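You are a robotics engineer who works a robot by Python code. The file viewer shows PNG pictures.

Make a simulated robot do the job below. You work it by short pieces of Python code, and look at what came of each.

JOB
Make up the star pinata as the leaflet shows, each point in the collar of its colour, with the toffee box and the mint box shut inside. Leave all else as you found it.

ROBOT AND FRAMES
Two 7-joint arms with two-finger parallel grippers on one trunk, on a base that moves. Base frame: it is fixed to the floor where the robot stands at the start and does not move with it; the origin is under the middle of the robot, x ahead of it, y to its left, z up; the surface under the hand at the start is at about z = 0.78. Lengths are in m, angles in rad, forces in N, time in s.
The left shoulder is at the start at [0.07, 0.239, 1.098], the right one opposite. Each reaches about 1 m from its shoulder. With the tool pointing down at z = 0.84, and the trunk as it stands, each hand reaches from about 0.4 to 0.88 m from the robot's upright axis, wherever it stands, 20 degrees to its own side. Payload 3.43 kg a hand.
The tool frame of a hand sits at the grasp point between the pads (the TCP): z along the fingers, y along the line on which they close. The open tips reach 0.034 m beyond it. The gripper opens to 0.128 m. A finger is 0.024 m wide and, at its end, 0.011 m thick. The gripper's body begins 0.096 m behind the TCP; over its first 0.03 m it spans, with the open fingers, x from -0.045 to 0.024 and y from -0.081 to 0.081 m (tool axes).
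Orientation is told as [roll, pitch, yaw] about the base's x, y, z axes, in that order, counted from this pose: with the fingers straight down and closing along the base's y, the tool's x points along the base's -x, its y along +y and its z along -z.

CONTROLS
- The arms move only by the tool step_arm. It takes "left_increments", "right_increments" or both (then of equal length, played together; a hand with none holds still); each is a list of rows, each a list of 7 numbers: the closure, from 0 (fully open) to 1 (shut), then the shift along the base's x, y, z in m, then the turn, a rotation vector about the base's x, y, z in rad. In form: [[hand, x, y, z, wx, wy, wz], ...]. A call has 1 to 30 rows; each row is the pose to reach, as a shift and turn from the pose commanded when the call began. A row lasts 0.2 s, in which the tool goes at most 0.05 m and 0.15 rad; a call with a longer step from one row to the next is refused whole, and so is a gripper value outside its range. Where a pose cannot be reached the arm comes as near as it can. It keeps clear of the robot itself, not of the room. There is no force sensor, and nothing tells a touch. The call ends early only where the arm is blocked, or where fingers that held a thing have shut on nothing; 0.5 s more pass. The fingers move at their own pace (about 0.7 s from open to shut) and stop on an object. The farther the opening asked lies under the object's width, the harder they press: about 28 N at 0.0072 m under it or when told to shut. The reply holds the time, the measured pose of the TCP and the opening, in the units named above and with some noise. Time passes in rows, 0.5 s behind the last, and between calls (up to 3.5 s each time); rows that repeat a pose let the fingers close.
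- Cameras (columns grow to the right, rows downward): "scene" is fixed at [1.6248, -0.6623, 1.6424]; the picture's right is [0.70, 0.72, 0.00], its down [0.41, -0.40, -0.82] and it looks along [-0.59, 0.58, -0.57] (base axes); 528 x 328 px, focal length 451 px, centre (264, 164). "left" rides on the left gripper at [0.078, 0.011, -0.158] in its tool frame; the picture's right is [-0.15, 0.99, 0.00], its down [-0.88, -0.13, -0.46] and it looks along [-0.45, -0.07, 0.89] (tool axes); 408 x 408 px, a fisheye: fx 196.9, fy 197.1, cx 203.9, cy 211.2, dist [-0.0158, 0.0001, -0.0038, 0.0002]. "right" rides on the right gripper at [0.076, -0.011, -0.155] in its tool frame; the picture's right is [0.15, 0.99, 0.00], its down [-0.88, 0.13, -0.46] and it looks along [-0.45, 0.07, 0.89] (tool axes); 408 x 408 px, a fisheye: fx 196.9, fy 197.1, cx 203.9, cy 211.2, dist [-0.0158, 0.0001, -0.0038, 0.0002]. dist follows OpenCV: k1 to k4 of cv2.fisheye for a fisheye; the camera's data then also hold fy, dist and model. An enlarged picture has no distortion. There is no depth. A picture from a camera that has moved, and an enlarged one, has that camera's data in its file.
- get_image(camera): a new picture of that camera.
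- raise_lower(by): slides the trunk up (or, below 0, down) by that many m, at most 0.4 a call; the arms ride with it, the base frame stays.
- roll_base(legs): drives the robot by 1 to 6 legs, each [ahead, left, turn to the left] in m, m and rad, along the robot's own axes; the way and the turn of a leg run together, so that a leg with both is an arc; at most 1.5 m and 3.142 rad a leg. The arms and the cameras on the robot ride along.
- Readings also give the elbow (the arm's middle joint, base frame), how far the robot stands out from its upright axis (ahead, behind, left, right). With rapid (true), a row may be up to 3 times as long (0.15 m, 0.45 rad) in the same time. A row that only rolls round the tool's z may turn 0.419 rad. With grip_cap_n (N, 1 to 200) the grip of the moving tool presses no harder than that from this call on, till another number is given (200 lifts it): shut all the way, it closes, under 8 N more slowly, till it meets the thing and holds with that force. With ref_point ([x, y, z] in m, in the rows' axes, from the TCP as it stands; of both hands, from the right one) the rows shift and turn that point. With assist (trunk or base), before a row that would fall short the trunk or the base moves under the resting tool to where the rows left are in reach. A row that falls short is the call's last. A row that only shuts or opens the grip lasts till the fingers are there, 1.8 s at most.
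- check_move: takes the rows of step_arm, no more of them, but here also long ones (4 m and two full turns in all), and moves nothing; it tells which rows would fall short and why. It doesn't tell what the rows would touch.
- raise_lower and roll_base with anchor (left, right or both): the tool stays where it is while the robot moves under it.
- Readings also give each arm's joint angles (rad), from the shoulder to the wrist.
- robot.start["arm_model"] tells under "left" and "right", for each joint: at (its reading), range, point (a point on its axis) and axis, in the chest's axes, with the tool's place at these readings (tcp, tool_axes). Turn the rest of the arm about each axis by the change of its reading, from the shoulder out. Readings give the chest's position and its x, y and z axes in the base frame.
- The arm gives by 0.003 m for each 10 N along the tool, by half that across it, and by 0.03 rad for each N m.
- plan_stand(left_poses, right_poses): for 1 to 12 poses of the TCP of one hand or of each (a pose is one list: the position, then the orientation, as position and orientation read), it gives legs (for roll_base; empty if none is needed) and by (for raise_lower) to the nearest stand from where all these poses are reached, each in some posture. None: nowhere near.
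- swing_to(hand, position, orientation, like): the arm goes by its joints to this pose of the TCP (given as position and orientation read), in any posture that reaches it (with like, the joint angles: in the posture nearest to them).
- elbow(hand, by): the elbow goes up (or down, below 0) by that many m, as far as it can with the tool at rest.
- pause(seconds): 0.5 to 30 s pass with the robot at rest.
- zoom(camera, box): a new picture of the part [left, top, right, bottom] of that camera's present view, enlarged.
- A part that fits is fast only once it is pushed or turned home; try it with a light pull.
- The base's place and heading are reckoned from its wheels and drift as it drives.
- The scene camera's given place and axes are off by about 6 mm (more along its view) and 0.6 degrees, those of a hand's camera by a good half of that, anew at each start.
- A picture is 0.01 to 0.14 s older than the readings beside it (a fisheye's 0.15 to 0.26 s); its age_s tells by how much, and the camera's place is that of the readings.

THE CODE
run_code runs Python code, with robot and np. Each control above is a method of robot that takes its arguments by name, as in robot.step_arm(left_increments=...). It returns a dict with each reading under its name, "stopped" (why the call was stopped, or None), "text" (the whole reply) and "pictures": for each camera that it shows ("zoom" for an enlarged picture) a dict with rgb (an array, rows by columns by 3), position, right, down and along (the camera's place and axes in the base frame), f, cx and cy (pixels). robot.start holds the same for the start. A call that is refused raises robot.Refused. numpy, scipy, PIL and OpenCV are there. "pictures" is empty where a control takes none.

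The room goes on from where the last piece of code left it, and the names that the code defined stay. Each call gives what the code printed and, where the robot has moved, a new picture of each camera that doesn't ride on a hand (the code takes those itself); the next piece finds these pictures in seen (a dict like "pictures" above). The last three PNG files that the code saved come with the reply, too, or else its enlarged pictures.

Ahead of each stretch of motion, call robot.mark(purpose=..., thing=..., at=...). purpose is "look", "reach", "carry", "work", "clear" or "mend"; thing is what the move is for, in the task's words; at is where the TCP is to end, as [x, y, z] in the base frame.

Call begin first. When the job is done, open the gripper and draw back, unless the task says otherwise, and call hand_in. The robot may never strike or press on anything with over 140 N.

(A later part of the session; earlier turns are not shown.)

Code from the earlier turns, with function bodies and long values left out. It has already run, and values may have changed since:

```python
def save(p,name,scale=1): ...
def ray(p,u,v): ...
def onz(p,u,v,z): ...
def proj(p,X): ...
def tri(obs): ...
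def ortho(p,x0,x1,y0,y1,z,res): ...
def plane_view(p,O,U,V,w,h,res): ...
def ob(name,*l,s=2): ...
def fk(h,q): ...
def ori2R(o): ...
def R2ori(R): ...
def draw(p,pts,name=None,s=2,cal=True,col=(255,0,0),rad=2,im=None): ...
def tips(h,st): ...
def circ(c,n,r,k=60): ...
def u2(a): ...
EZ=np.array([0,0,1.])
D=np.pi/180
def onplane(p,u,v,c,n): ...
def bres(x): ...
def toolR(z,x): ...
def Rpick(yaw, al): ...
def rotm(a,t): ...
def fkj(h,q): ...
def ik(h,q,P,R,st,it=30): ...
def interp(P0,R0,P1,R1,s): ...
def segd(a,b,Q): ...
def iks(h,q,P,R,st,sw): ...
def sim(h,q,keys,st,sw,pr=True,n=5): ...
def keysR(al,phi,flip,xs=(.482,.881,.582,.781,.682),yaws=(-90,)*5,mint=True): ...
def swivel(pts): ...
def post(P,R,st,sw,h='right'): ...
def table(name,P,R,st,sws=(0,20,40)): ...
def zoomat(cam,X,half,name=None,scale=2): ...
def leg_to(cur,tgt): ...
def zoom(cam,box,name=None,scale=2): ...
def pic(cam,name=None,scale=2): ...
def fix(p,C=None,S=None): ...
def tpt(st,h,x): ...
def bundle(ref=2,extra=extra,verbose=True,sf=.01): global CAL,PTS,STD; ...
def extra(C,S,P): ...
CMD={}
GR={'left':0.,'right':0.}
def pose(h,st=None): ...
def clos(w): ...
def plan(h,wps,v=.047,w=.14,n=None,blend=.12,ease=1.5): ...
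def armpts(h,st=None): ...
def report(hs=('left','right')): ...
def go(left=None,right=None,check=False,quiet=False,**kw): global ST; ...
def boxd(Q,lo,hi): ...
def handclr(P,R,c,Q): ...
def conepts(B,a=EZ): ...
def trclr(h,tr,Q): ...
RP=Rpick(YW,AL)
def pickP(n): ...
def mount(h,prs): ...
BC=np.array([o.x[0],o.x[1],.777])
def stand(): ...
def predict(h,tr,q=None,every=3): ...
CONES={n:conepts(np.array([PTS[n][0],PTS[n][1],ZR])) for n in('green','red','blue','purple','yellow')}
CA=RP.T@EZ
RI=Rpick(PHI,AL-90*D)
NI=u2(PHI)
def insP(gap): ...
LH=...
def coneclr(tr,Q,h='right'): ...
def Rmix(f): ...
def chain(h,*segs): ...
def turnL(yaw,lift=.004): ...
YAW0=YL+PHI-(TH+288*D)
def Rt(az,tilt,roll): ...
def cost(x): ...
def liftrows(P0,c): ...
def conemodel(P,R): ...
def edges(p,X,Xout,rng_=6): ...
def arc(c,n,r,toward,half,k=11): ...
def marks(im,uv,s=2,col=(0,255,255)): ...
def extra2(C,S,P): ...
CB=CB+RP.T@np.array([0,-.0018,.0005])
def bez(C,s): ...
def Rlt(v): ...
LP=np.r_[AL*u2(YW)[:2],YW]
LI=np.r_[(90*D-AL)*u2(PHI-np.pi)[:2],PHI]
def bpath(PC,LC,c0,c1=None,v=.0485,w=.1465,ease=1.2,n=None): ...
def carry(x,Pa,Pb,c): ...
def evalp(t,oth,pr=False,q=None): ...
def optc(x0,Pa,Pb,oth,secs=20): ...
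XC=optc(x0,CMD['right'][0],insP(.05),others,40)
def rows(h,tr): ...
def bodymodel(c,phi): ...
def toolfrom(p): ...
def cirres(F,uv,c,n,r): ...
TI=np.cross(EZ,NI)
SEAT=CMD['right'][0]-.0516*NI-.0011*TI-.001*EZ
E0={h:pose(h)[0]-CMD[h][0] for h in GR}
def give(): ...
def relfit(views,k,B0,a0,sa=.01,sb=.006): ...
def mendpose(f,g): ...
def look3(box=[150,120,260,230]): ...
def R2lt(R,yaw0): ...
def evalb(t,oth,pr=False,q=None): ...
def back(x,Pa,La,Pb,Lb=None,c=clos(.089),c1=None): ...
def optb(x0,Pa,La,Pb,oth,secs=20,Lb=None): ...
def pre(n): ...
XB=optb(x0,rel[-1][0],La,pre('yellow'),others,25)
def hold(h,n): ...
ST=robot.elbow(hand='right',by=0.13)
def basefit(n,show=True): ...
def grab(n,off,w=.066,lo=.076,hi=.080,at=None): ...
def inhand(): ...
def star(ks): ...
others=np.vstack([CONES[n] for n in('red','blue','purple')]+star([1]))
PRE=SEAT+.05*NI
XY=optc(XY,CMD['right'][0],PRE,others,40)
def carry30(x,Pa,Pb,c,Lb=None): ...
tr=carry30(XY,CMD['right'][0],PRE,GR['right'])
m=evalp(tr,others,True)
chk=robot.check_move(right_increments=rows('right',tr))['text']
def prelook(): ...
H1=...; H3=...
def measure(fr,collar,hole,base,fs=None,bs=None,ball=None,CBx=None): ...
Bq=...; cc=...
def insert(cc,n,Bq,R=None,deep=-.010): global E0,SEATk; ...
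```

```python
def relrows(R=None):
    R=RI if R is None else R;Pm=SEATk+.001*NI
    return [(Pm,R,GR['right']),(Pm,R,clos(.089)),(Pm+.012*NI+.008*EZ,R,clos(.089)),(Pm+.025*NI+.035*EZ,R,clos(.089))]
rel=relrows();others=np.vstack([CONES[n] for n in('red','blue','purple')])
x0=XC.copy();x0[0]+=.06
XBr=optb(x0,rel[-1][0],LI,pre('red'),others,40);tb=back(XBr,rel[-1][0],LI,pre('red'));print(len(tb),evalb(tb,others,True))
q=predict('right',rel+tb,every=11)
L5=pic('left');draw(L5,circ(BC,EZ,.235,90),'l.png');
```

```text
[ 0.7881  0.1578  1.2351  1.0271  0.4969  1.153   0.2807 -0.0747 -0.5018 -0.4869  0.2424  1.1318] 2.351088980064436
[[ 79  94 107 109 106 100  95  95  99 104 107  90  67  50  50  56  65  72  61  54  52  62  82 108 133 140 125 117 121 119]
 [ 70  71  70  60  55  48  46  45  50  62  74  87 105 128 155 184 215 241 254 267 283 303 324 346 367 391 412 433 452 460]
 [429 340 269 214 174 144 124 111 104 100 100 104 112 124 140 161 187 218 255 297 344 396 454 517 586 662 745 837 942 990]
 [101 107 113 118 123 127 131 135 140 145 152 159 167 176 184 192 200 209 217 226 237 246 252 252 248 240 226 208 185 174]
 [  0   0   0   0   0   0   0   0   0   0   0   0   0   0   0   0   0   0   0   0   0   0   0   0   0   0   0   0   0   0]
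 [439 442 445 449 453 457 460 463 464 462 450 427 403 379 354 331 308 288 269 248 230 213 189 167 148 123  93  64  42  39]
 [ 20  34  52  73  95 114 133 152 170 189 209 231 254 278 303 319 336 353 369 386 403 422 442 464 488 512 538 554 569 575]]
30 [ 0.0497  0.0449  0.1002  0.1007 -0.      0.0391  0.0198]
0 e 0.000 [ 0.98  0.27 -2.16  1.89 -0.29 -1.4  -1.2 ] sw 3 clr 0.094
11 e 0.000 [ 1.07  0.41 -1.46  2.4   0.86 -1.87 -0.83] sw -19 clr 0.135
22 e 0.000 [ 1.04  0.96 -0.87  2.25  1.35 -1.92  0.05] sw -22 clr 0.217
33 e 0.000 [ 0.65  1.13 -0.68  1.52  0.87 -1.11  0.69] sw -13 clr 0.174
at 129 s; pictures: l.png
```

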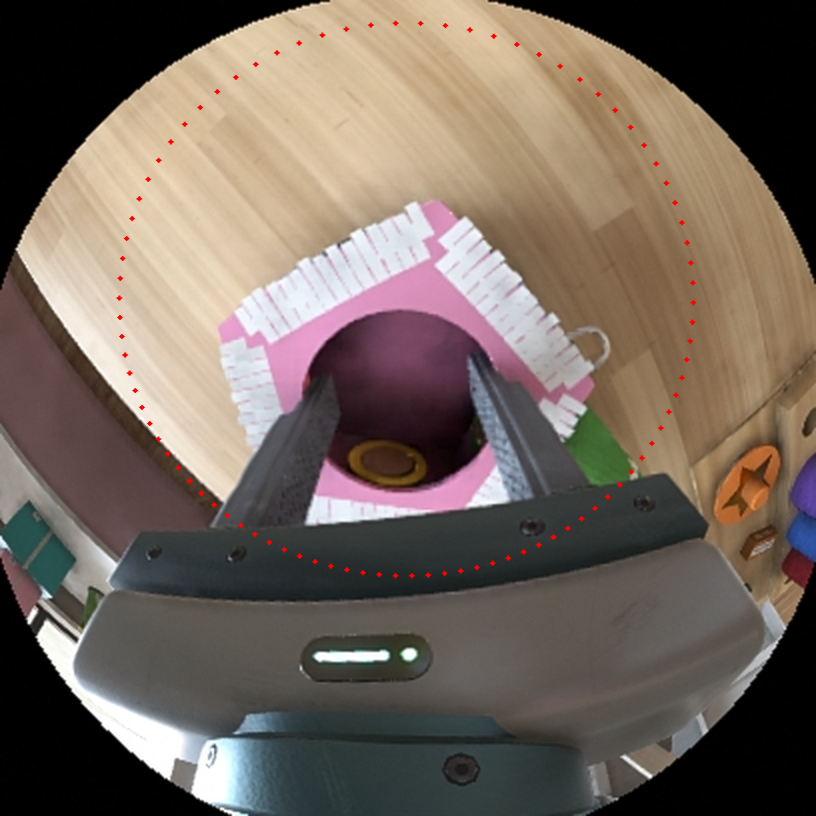

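```python
def fetch(prev,n,k,rel,tb):
    robot.mark(purpose='clear',thing=prev+' point',at=rel[-1][0].tolist())
    if not go(right=rel,quiet=True): return False
    tl=hold('left',4)+turnL(YAW0+72*D*k)
    chk=robot.check_move(right_increments=rows('right',tb))['text'];chl=robot.check_move(left_increments=rows('left',tl))['text']
    if not(chk.startswith('every') and chl.startswith('every')): print(chk,chl);return False
    robot.mark(purpose='reach',thing=n+' point',at=pickP(n).tolist())
    return go(left=tl,right=tb)
def elbow_to(sw):
    global ST
    pts=armpts('right');q,e,c,p2=post(*CMD['right'],stand(),sw*D);by=float(p2[3][2]-pts[3][2]);print('elbow by',by,np.round(q,2))
    if by>.02: ST=robot.elbow(hand='right',by=by);report(('right',))
if fetch('yellow','red',2,rel,tb):
    predict('right',[(pickP('red')+[0,0,z],RP,0) for z in (.12,.08,.04,0)])
    basefit('red')
```

```text
left P [1.2278 0.2782 0.882 ] err mm [0.  1.1 0.5] rot [-0.001  0.001 -0.001] w 0.0698 q [1.087, 0.368, -1.503, 1.511, 1.122, -1.435, -0.052] sw -169 clr 0.283
right P [ 0.6285 -0.0665  1.0152] err mm [-0.6  1.8 -0.7] rot [ 0.003  0.004 -0.004] w 0.0883 q [1.026, 1.237, -1.251, 1.548, 0.963, -0.951, 0.862] sw 3 clr 0.204
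t 137.8 stopped None chest [0.9178, 0.7901, 1.3687] base [0.9183, 0.7939, -1.146]
0 e 0.000 [ 0.96  1.19 -1.28  1.48  0.92 -0.85  0.89] sw 6 clr 0.167
3 e 0.000 [ 0.82  1.05 -1.32  1.24  0.83 -0.64  0.94] sw 11 clr 0.083
red base seen - map [1.8 0.6] res [  0.    0.2 -10.3   0.2   0.3   0.1   0.3   0.1  -0.2  -0.1  -0.2] cam tool err [ 0.7  3.5 -0.6]
at 138 s; pictures: scene, h1.png
```

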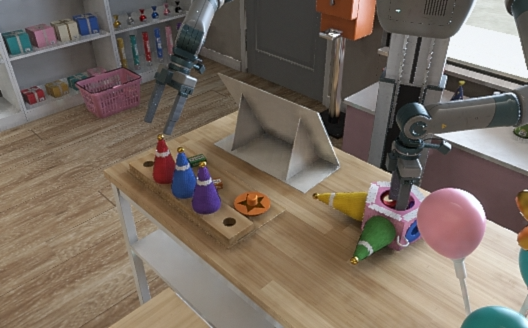

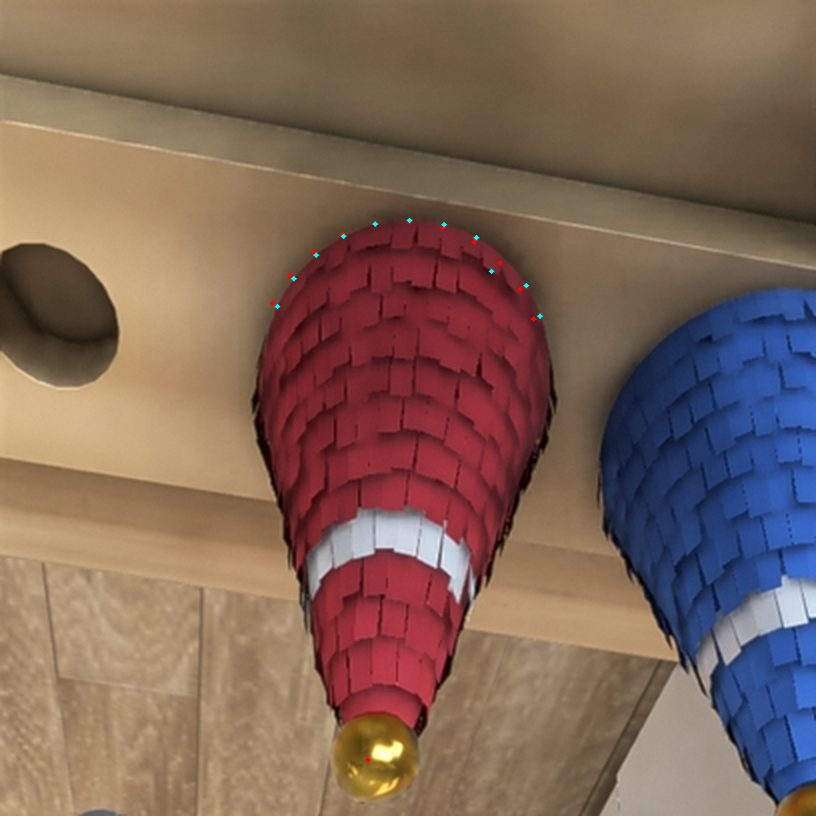

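```python
elbow_to(15)
d,e=basefit('red',False)
off=np.r_[(d-e)[:2]+[.0009,0],-.0012];print(off)
if np.abs(off[:2]-[.0015,-.0025]).max()<.003:
    ok=grab('red',off);inhand()
```

```text
elbow by 0.04663511385141317 [ 1.41  1.23 -1.79  1.53  1.03 -0.81  0.97]
right P [ 0.6288 -0.0666  1.0156] err mm [-0.3  1.7 -0.3] rot [0.002 0.    0.   ] w 0.0883 q [1.382, 1.248, -1.728, 1.55, 1.019, -0.834, 0.962] sw 13 clr 0.219
t 141.1 stopped None chest [0.9177, 0.7897, 1.3673] base [0.9183, 0.7939, -1.146]
red base seen - map [0.7 0.5] res [-0.  -0.  -0.2  0.3  0.   0.2 -0.2  0.  -0.1  0.   0.1] cam tool err [ 1.   3.2 -0.1]
[ 0.0007 -0.0027 -0.0012]
left P [1.2279 0.2781 0.882 ] err mm [0.1 1.  0.5] rot [ 0.001 -0.001  0.001] w 0.0698 q [1.098, 0.368, -1.518, 1.511, 1.133, -1.426, -0.047] sw -170 clr 0.283
right P [ 0.6289 -0.067   0.8472] err mm [-0.8  0.8  1.7] rot [ 0.005 -0.001 -0.   ] w 0.0785 q [1.112, 1.061, -1.799, 1.255, 0.857, -0.517, 1.148] sw 26 clr 0.103
t 143.4 stopped None chest [0.9171, 0.7906, 1.3687] base [0.9183, 0.7939, -1.146]
left P [1.2279 0.2781 0.882 ] err mm [0.1 1.  0.5] rot [ 0.001 -0.001  0.001] w 0.0698 q [1.096, 0.368, -1.518, 1.51, 1.133, -1.426, -0.049] sw -170 clr 0.282
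right P [ 0.6293 -0.0653  1.0468] err mm [-0.4  2.5  1.3] rot [ 0.006  0.002 -0.002] w 0.0785 q [1.431, 1.265, -1.716, 1.578, 1.056, -0.892, 0.927] sw 11 clr 0.242
t 145.3 stopped None chest [0.9168, 0.7908, 1.3691] base [0.9183, 0.7939, -1.146]
at 145 s; pictures: scene, h3.png, h1.png
```

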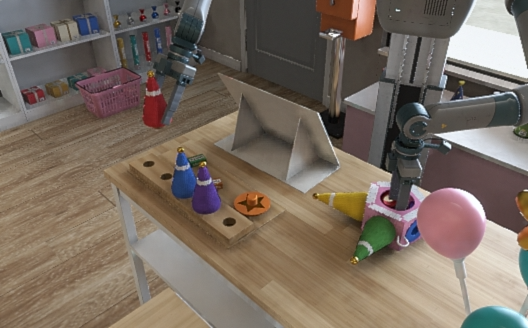

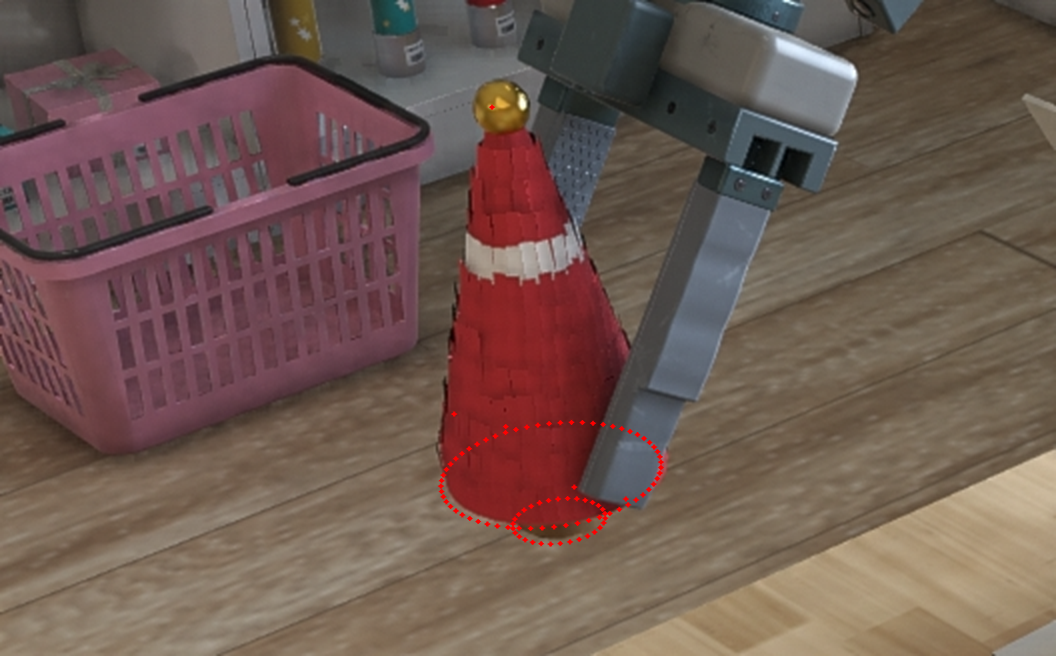

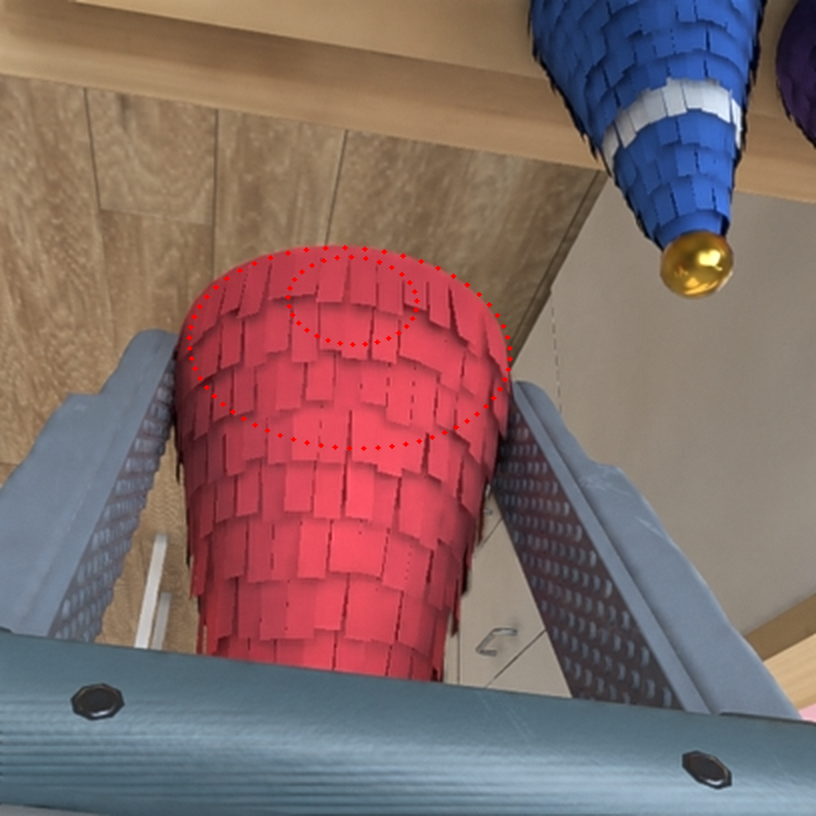

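```python
others=np.vstack([CONES[n] for n in('blue','purple')]+star([1,2]))
PRE=SEATk+.05*NI
x0=XC.copy();x0[0]+=.05
XR=optc(x0,CMD['right'][0],PRE,others,40)
tr=carry30(XR,CMD['right'][0],PRE,GR['right']);m=evalp(tr,others);print(bpath.T,m)
chk=robot.check_move(right_increments=rows('right',tr))['text'];print(chk)
if m[0]>.045 and m[1]>.04 and m[5]>.04 and m[6]>.02 and chk.startswith('every'):
    go(right=tr);H1,H3=prelook()
```

```text
[ 0.7798  0.1013  1.2048  1.0427  0.5023  1.2813  0.3349 -0.4445 -0.2707 -0.6249  0.3185  1.298 ] 2.381747588707333
28.691365425863573 [ 0.0585  0.05    0.1013  0.1301 -0.0001  0.0592  0.0255]
every row is in reach
left P [1.2285 0.2786 0.8837] err mm [0.7 1.5 2.2] rot [ 0.001 -0.001  0.001] w 0.0698 q [1.098, 0.367, -1.518, 1.511, 1.133, -1.428, -0.045] sw -170 clr 0.285
right P [1.1148 0.3918 0.8435] err mm [2.  0.6 1.7] rot [ 0.006 -0.003  0.003] w 0.0785 q [1.037, 0.216, -2.328, 2.002, -0.297, -1.562, -1.075] sw 8 clr 0.101
t 154.0 stopped None chest [0.9208, 0.7917, 1.3686] base [0.9183, 0.7939, -1.146]
at 154 s; pictures: scene, h1.png, h3.png
```

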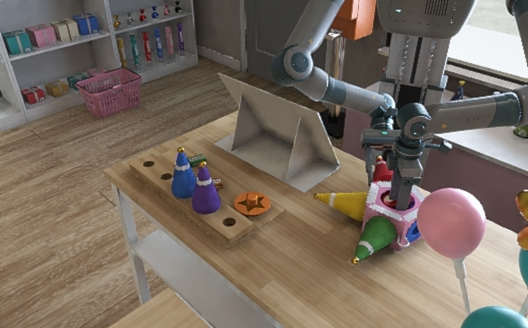

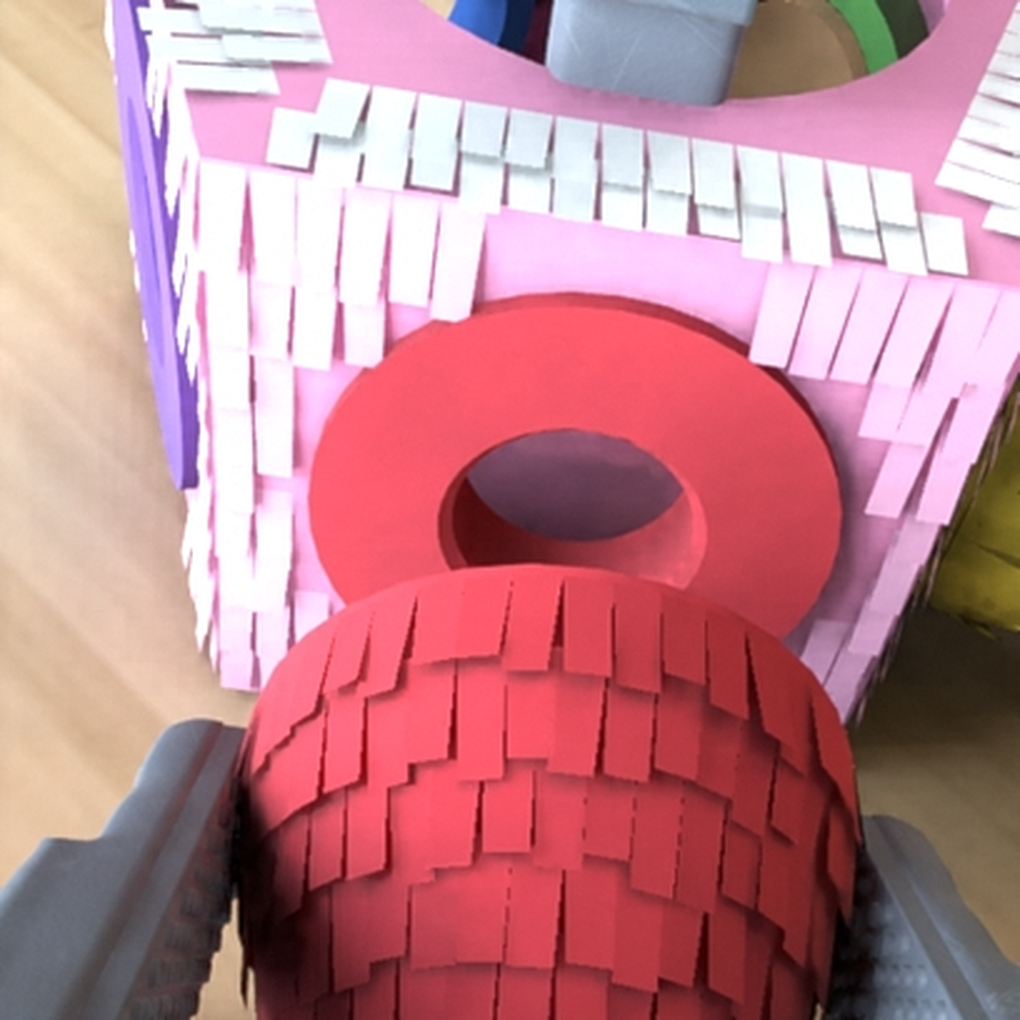

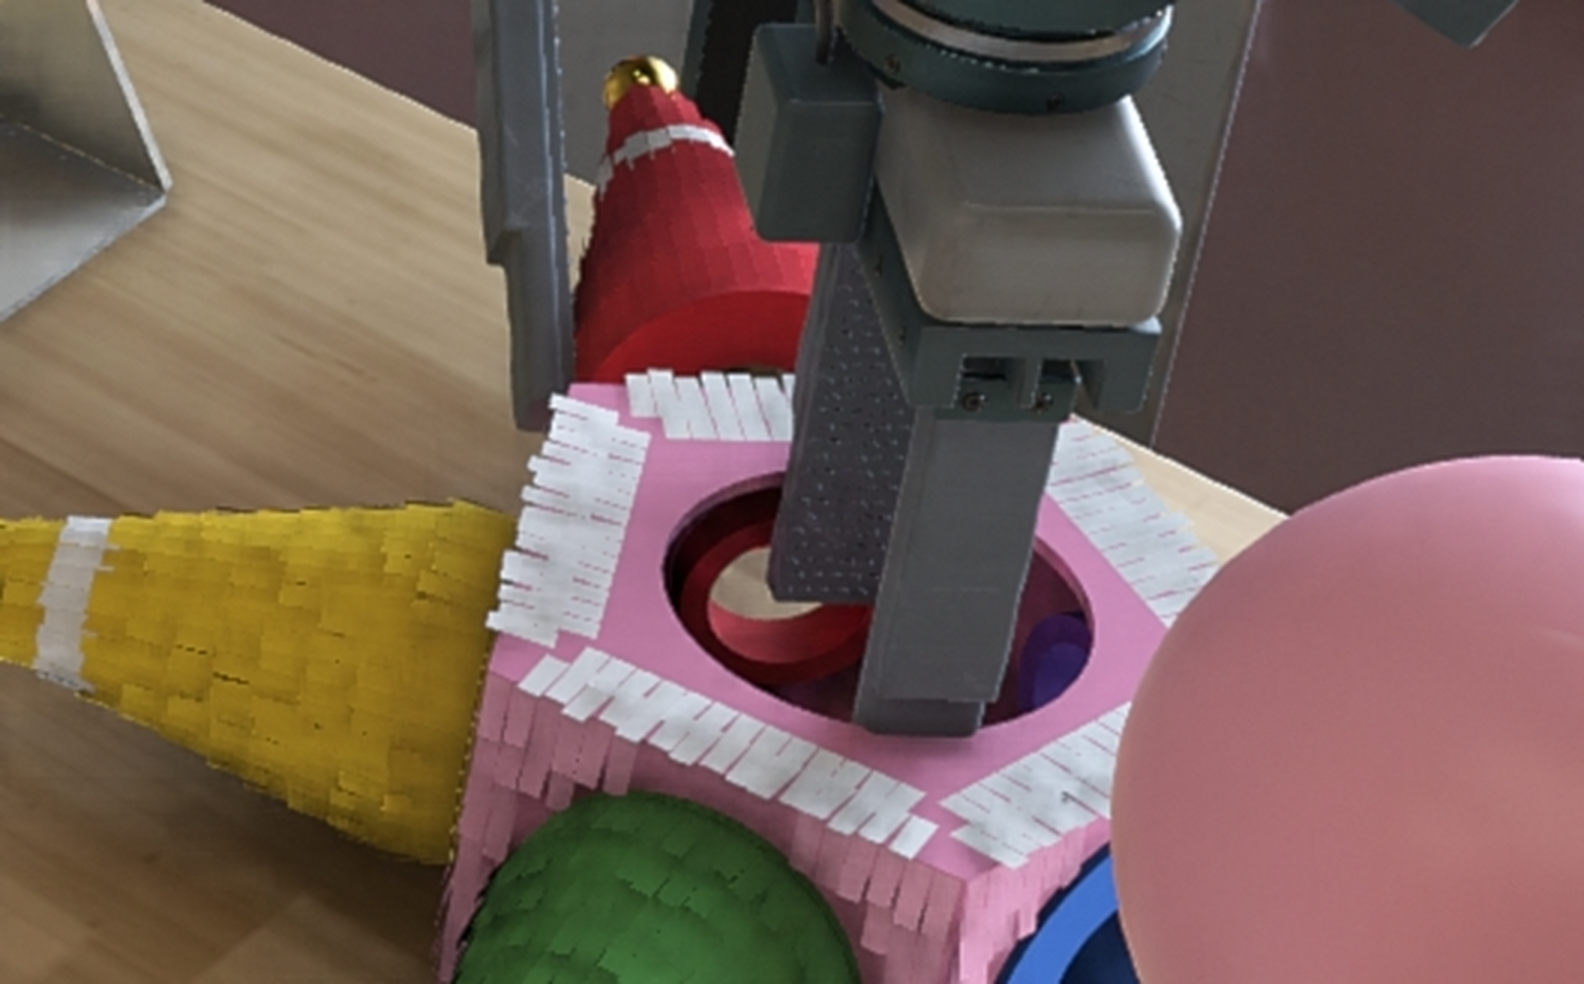

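```python
cc,n,Bq,a=measure([(327,78),(911,173),(332,64),(935,184),(199,157)],[(309,500),(840,520),(575,306),(347,604),(786,638)],[(439,523),(708,535),(573,426)],[(540,563),(400,586),(700,596),(347,607),(785,641)],
[(571,383),(490,670),(968,881),None,(651,434),(597,638),(587,647),(925,794),(940,804)],[(760,290),(690,303),(640,327),(603,368)],(642,93))
if abs((Bq-cc)@TI)<.004 and abs((Bq-cc)[2])<.004 and abs((Bq-cc)@NI-.05)<.005:
    robot.mark(purpose='work',thing='red point',at=(CMD['right'][0]+cc-Bq).tolist())
    insert(cc,NI,Bq)
```

```text
rms 0.56 max 2.5 body [1.23   0.2786 0.7777] phi 134.69 tilt [0.0002 0.0005] cam [ 0.1 -0.4 -2.8  0.6  0.2 -0. ]
cone yaw 135.13 pitch 0.11 base gap/lat/up mm [48.8 -0.   2.6] tip [-0.2  2.5]
rms 0.52 max 2.5 body [1.2286 0.2778 0.7778] phi 135.04 tilt [0.0015 0.001 ] cam [-1.3 -1.4 -2.6 -0.6  1.8 -0.2]
cone yaw 135.35 pitch -0.09 base gap/lat/up mm [48.1 -0.5  2.1] tip [-0.6  2.1]
seat shift [-1.8 -0.4 -0.4]
left gives n/t/z mm [-4.9 -0.9  0.6]
right gives n/t/z mm [ 7.4 -0.3  0.9]
left P [1.2274 0.2798 0.8827] err mm [-0.4  2.7  1.2] rot [ 0.001 -0.001  0.   ] w 0.0698 q [1.096, 0.367, -1.52, 1.513, 1.129, -1.428, -0.042] sw -170 clr 0.284
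right P [1.1444 0.3598 0.8413] err mm [ 1.8 -1.   1.6] rot [-0.002  0.002 -0.001] w 0.0785 q [0.99, 0.26, -2.173, 1.908, -0.291, -1.428, -1.203] sw 3 clr 0.096
t 157.4 stopped None chest [0.9196, 0.7914, 1.371] base [0.9183, 0.7939, -1.146]
left gives n/t/z mm [ 1.6 -0.1 -1. ]
right gives n/t/z mm [-0.9  1.2 -0.1]
at 158 s; pictures: scene, h0.png, h1.png, h3.png
```

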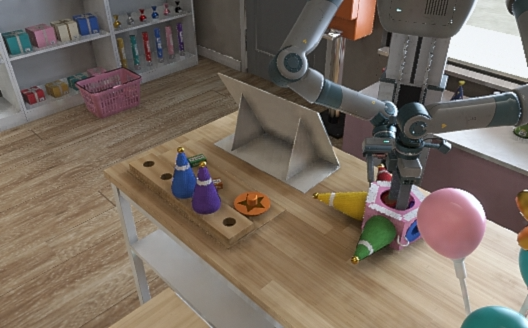

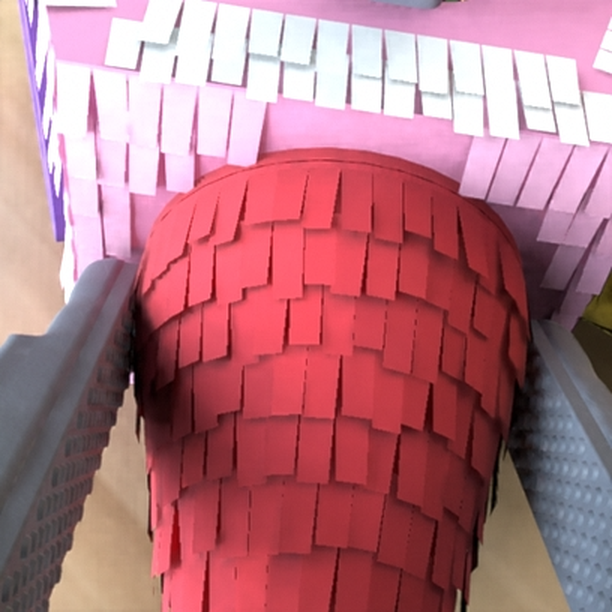

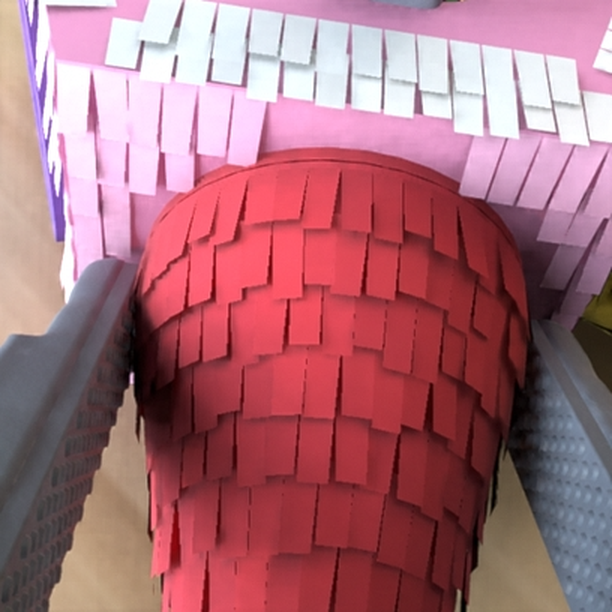

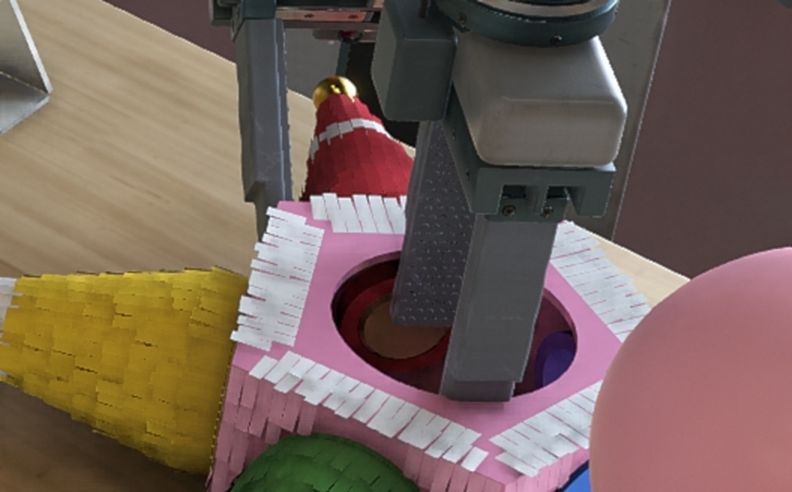

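```python
SEATk=SEATk+.001*NI
rel=relrows();others=np.vstack([CONES[n] for n in('blue','purple')])
x0=(XB*.67+XBr*.33)
XBp=optb(x0,rel[-1][0],LI,pre('purple'),others,40);tb=back(XBp,rel[-1][0],LI,pre('purple'));m=evalb(tb,others);print(len(tb),m)
if len(tb)<=30 and m[0]>.045 and m[1]>.04 and m[5]>.028 and m[3]>.09 and fetch('red','purple',3,rel,tb):
    predict('right',[(pickP('purple')+[0,0,z],RP,0) for z in (.12,.08,.04,0)])
    basefit('purple');zoomat('scene',BC+[-.05,-.03,.05],50,'s.png',2)
```

```text
[ 0.8987  0.1228  1.2123  1.0044  0.5281  1.2054  0.3694 -0.5187 -0.0665 -0.4883  0.4746  1.1106] 2.223224715057921
30 [ 0.0502  0.0452  0.1022  0.1026 -0.      0.0395  0.0202]
left P [1.2284 0.2782 0.8833] err mm [0.6 1.1 1.8] rot [ 0.004  0.002 -0.   ] w 0.0698 q [0.974, 0.351, -1.319, 1.51, 1.014, -1.557, 1.138] sw -159 clr 0.284
right P [ 0.8255 -0.0593  1.0158] err mm [-3.9  0.7 -0.1] rot [-0.004 -0.     0.   ] w 0.0886 q [1.056, 0.908, -1.194, 1.588, 0.749, -1.241, 1.103] sw -10 clr 0.186
t 166.6 stopped None chest [0.9182, 0.7904, 1.369] base [0.9183, 0.7939, -1.146]
0 e 0.000 [ 0.99  0.87 -1.22  1.51  0.7  -1.16  1.12] sw -8 clr 0.154
3 e 0.000 [ 0.86  0.76 -1.26  1.28  0.59 -0.95  1.15] sw -6 clr 0.075
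purple base seen - map [-0.4 -0. ] res [ 0.1  0.  -0.1 -0.   0.1 -0.1 -0.   0.1 -0.  -0.1  0.1] cam tool err [-2.1  1.9 -1.2]
at 167 s; pictures: scene, h1.png, s.png
```

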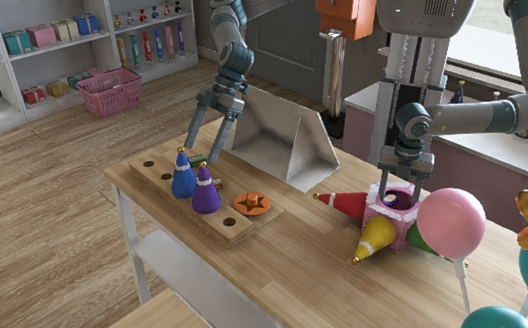

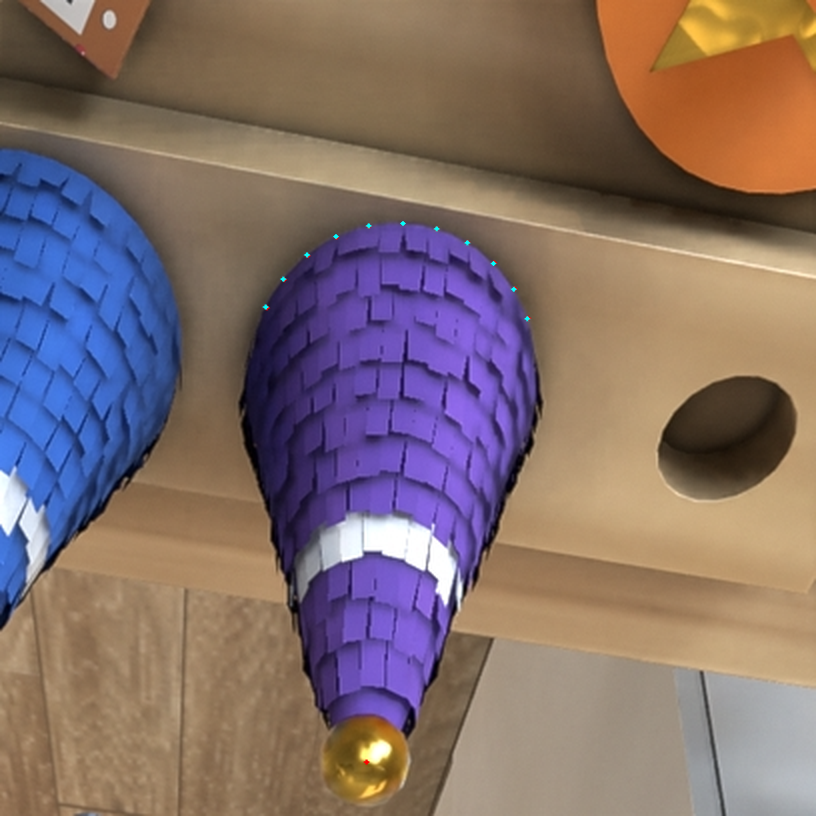

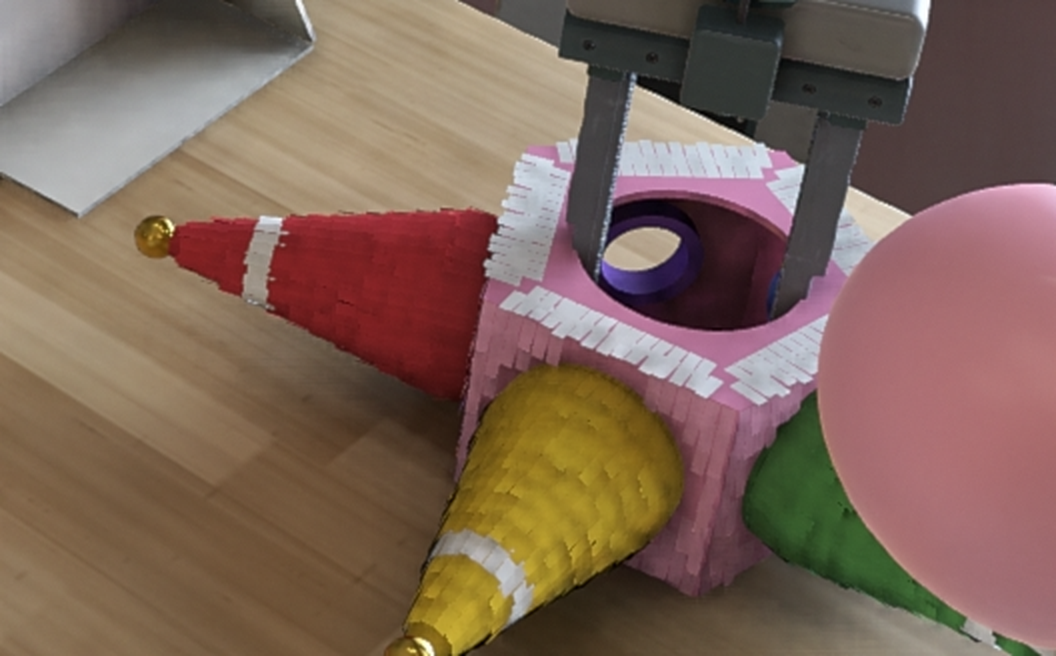

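```python
elbow_to(10)
d,e=basefit('purple',False)
off=np.r_[(d-e)[:2]+[.0004,0],-.0012];print(off)
if np.abs(off[:2]-[.0015,-.0025]).max()<.003:
    ok=grab('purple',off);inhand()
```

```text
elbow by 0.07903784017379767 [ 1.4   0.91 -1.74  1.56  0.89 -1.04  1.3 ]
right P [ 0.8259 -0.0596  1.0157] err mm [-3.5  0.4 -0.2] rot [-0.002 -0.001  0.004] w 0.0886 q [1.414, 0.929, -1.749, 1.587, 0.878, -1.042, 1.307] sw 10 clr 0.227
t 170.5 stopped None chest [0.9183, 0.7903, 1.3691] base [0.9183, 0.7939, -1.146]
purple base seen - map [-0.8  0.9] res [ 0.2  0.1  0.  -0.  -0.  -0.2 -0.1  0.1 -0.  -0.1  0.3] cam tool err [-1.8  1.6 -1.4]
[ 0.0014 -0.0007 -0.0012]
left P [1.2284 0.2783 0.8832] err mm [0.6 1.2 1.7] rot [ 0.005  0.003 -0.   ] w 0.0698 q [0.974, 0.351, -1.319, 1.51, 1.016, -1.557, 1.138] sw -159 clr 0.284
right P [ 0.829  -0.0563  0.8462] err mm [-1.8  1.1  0.7] rot [ 0.003 -0.001  0.002] w 0.0784 q [1.15, 0.782, -1.772, 1.304, 0.696, -0.799, 1.422] sw 16 clr 0.112
t 173.5 stopped None chest [0.9184, 0.7902, 1.3685] base [0.9183, 0.7939, -1.146]
left P [1.2284 0.2783 0.8832] err mm [0.6 1.2 1.7] rot [ 0.005  0.003 -0.   ] w 0.0698 q [0.974, 0.349, -1.319, 1.51, 1.014, -1.557, 1.138] sw -158 clr 0.283
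right P [ 0.8276 -0.0559  1.046 ] err mm [-3.2  1.5  0.5] rot [ 0.003 -0.001  0.002] w 0.0784 q [1.463, 0.944, -1.742, 1.627, 0.916, -1.089, 1.292] sw 9 clr 0.249
t 175.4 stopped None chest [0.9182, 0.7903, 1.3691] base [0.9183, 0.7939, -1.146]
at 175 s; pictures: scene, h3.png, h1.png
```

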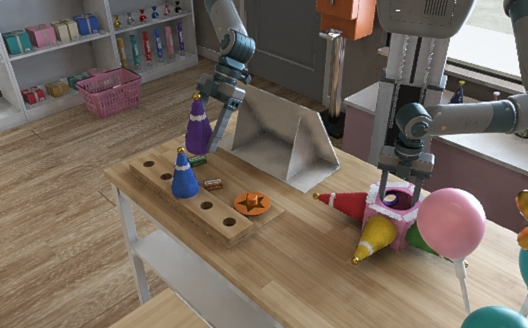

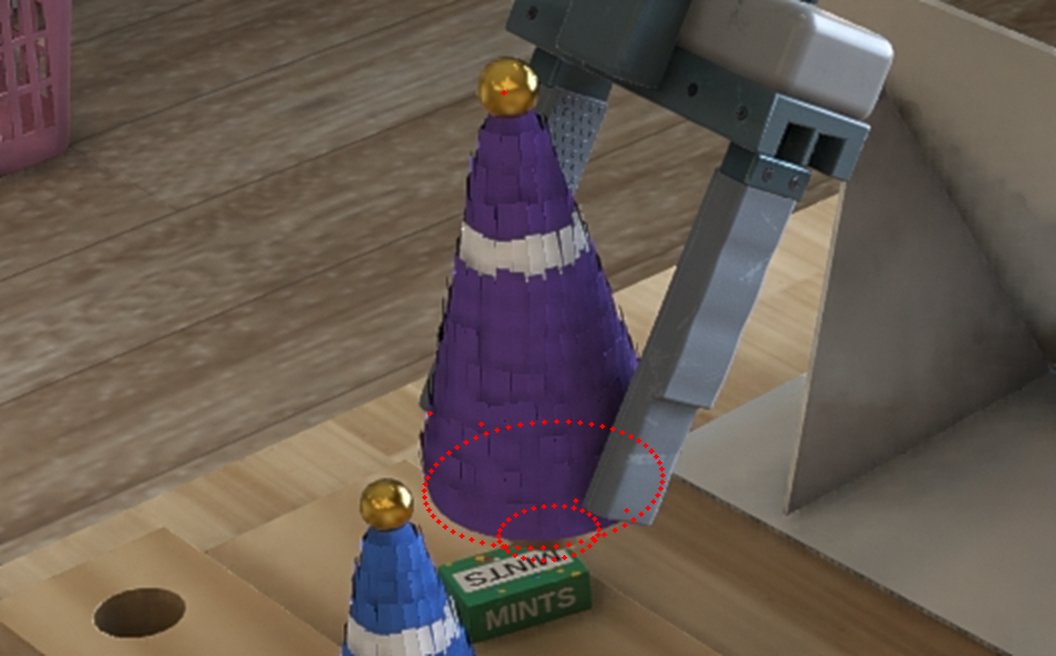

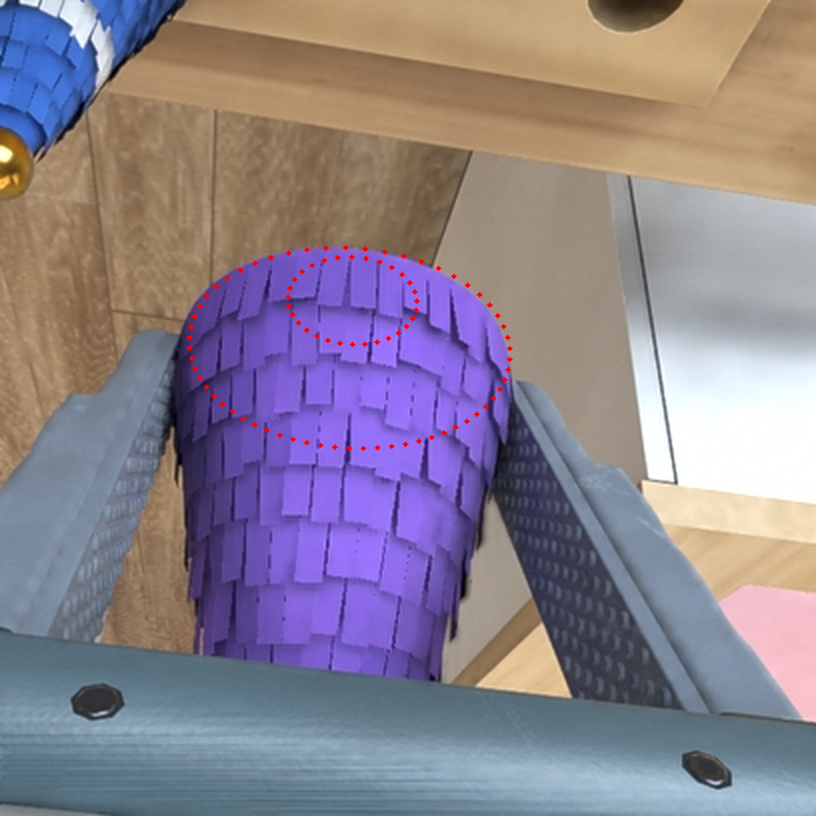

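```python
others=np.vstack([CONES['blue']]+star([1,2]))
PRE=SEAT+np.array([-.0012,-.0004,.0007])+.05*NI
print('hands at the seat',handclr(SEAT-.01*NI,RI,GR['right'],LH[120:]))
x0=XY*.6+XR*.4
XP=optc(x0,CMD['right'][0],PRE,others,45)
tr=carry30(XP,CMD['right'][0],PRE,GR['right']);m=evalp(tr,others);print(bpath.T,m)
chk=robot.check_move(right_increments=rows('right',tr))['text'];print(chk)
if m[0]>.045 and m[1]>.04 and m[5]>.04 and m[6]>.02 and chk.startswith('every'):
    go(right=tr);H1,H3=prelook();H2=zoomat('left',BC+.1*NI+.05*EZ,60,'h2.png',2)
```

```text
hands at the seat 0.054399682663447926
[ 0.9453  0.0934  1.2325  1.0151  0.5092  1.2353  0.8053 -0.7665 -0.0083 -0.337   0.8226  1.0262] 2.3180047900555993
28.758118067461112 [ 0.0569  0.0503  0.1001  0.1286 -0.0001  0.0602  0.0269]
every row is in reach
left P [1.2288 0.2783 0.8831] err mm [1.  1.2 1.6] rot [ 0.005  0.003 -0.   ] w 0.0698 q [0.974, 0.347, -1.319, 1.504, 1.014, -1.557, 1.136] sw -158 clr 0.284
right P [1.1106 0.3929 0.842 ] err mm [-1.1  0.6  1.2] rot [ 0.005  0.001 -0.005] w 0.0784 q [0.976, 0.265, -2.255, 2.0, -0.337, -1.539, -1.154] sw 3 clr 0.091
t 184.8 stopped None chest [0.9189, 0.7914, 1.3684] base [0.9183, 0.7939, -1.146]
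at 186 s; pictures: scene, h1.png, h3.png, h2.png
```

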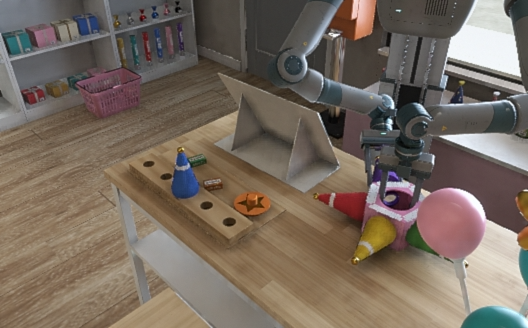

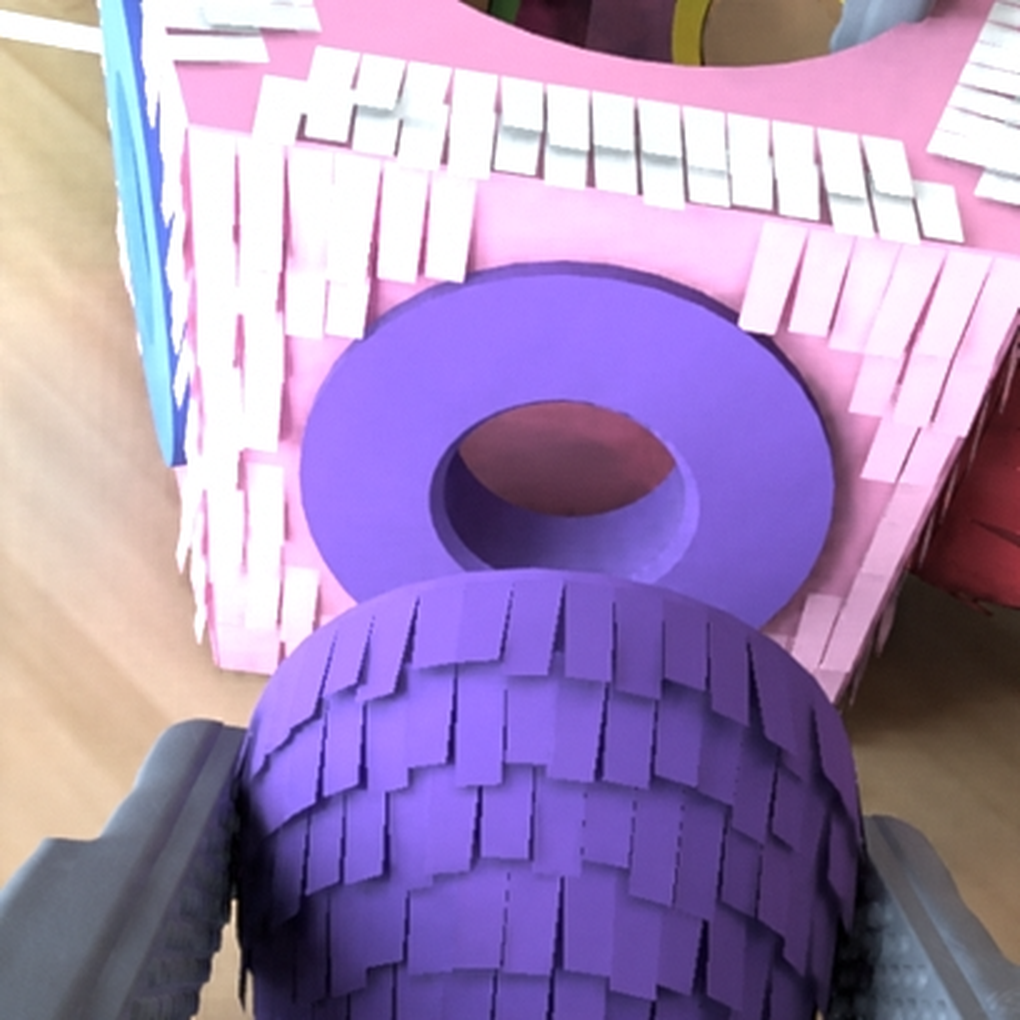

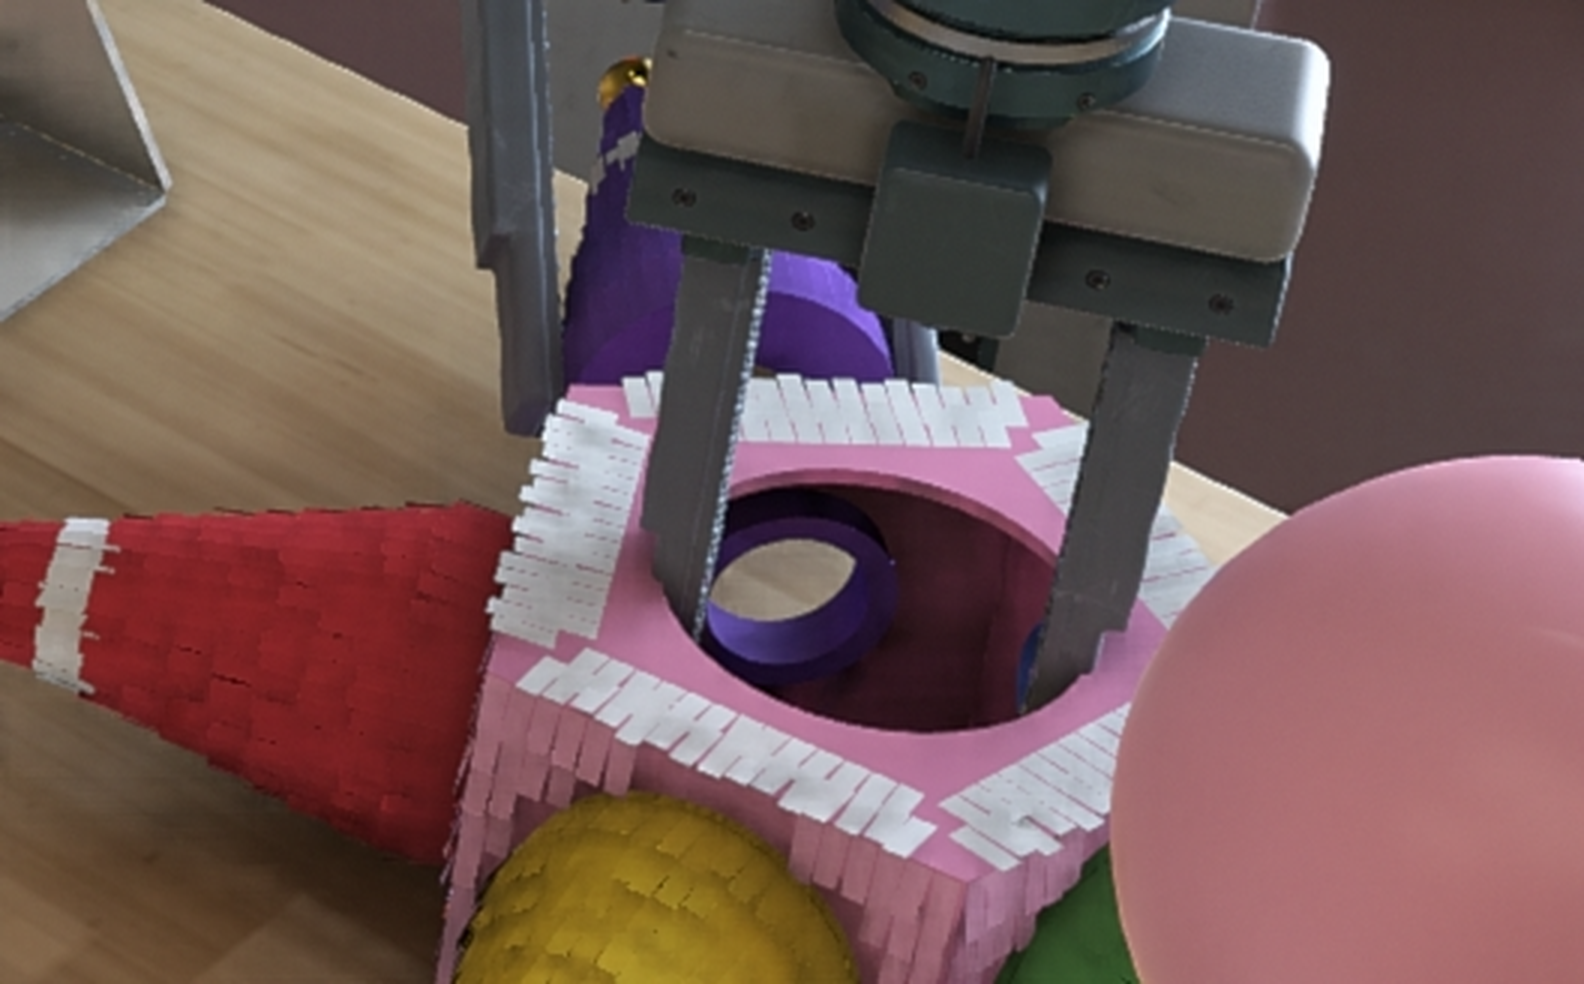

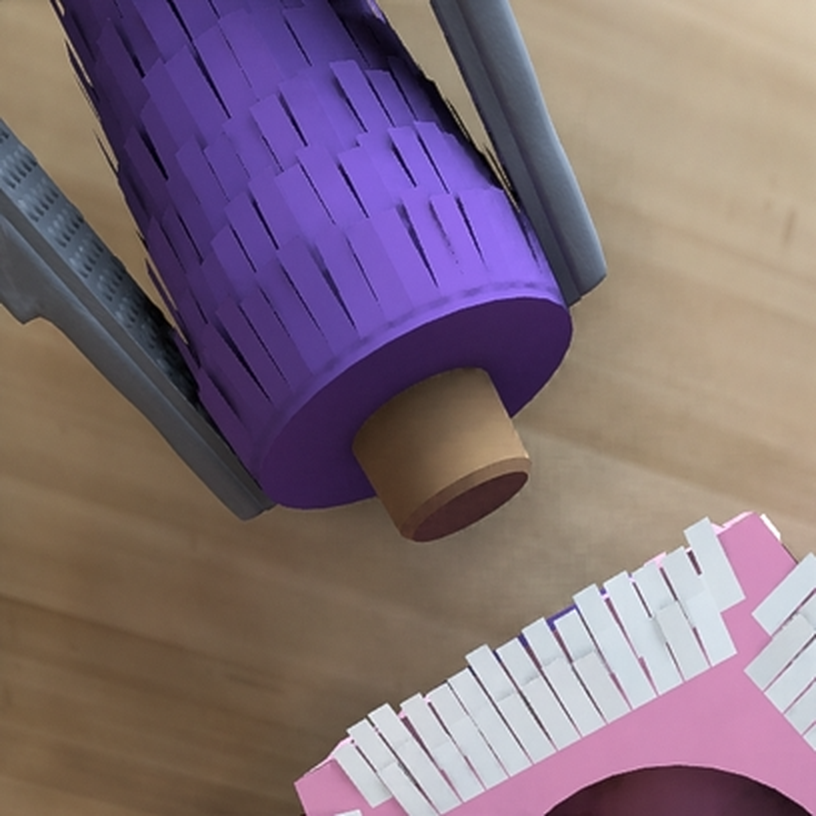

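```python
cc,n,Bq,a=measure([(316,46),(903,141),(321,32),(926,152),(188,125)],[(301,475),(833,490),(567,275),(358,601),(757,629)],[(429,497),(700,510),(565,397)],[(545,568),(400,590),(700,599),(358,604),(757,630)],
[(570,383),(488,670),(966,881),(1012,447),(650,434),(596,638),(586,647),(924,795),(938,804)],[(775,292),(835,311),(872,342),(890,374),(670,302),(620,333),(590,370)],(634,94))
if abs((Bq-cc)@TI)<.004 and abs((Bq-cc)[2])<.004 and abs((Bq-cc)@NI-.05)<.005:
    robot.mark(purpose='work',thing='purple point',at=(CMD['right'][0]+cc-Bq).tolist())
    insert(cc,NI,Bq)
```

```text
rms 0.58 max 2.6 body [1.2295 0.2777 0.7777] phi 134.76 tilt [-0.     -0.0001] cam [-0.1 -0.3 -2.8  1.1  1.2 -0.2]
cone yaw 134.81 pitch 0.14 base gap/lat/up mm [50.9  1.2 -1.2] tip [ 1.2 -1.2]
rms 0.59 max 2.5 body [1.2284 0.2772 0.7779] phi 135.07 tilt [0.0002 0.0016] cam [-1.5 -1.2 -2.6 -0.2  2.8  2.5]
cone yaw 134.67 pitch -0.08 base gap/lat/up mm [51.4  1.3 -0.6] tip [ 1.5 -0.5]
seat shift [ 0.8 -0.4  1.3]
left gives n/t/z mm [-3.1  0.3  0.7]
right gives n/t/z mm [ 6.3 -1.5 -0.8]
left P [1.2259 0.2805 0.8829] err mm [-1.9  3.4  1.4] rot [ 0.007  0.004 -0.006] w 0.0698 q [0.972, 0.346, -1.321, 1.508, 1.016, -1.559, 1.136] sw -158 clr 0.282
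right P [1.1452 0.3595 0.8423] err mm [ 0.  -1.3  0.9] rot [0.007 0.001 0.002] w 0.0784 q [0.977, 0.272, -2.15, 1.911, -0.295, -1.414, -1.22] sw 1 clr 0.092
t 188.8 stopped None chest [0.919, 0.7912, 1.3689] base [0.9183, 0.7939, -1.146]
left gives n/t/z mm [ 3.6  0.5 -0.2]
right gives n/t/z mm [-2.2  0.6 -0.3]
at 189 s; pictures: scene, h0.png, h1.png, h3.png
```

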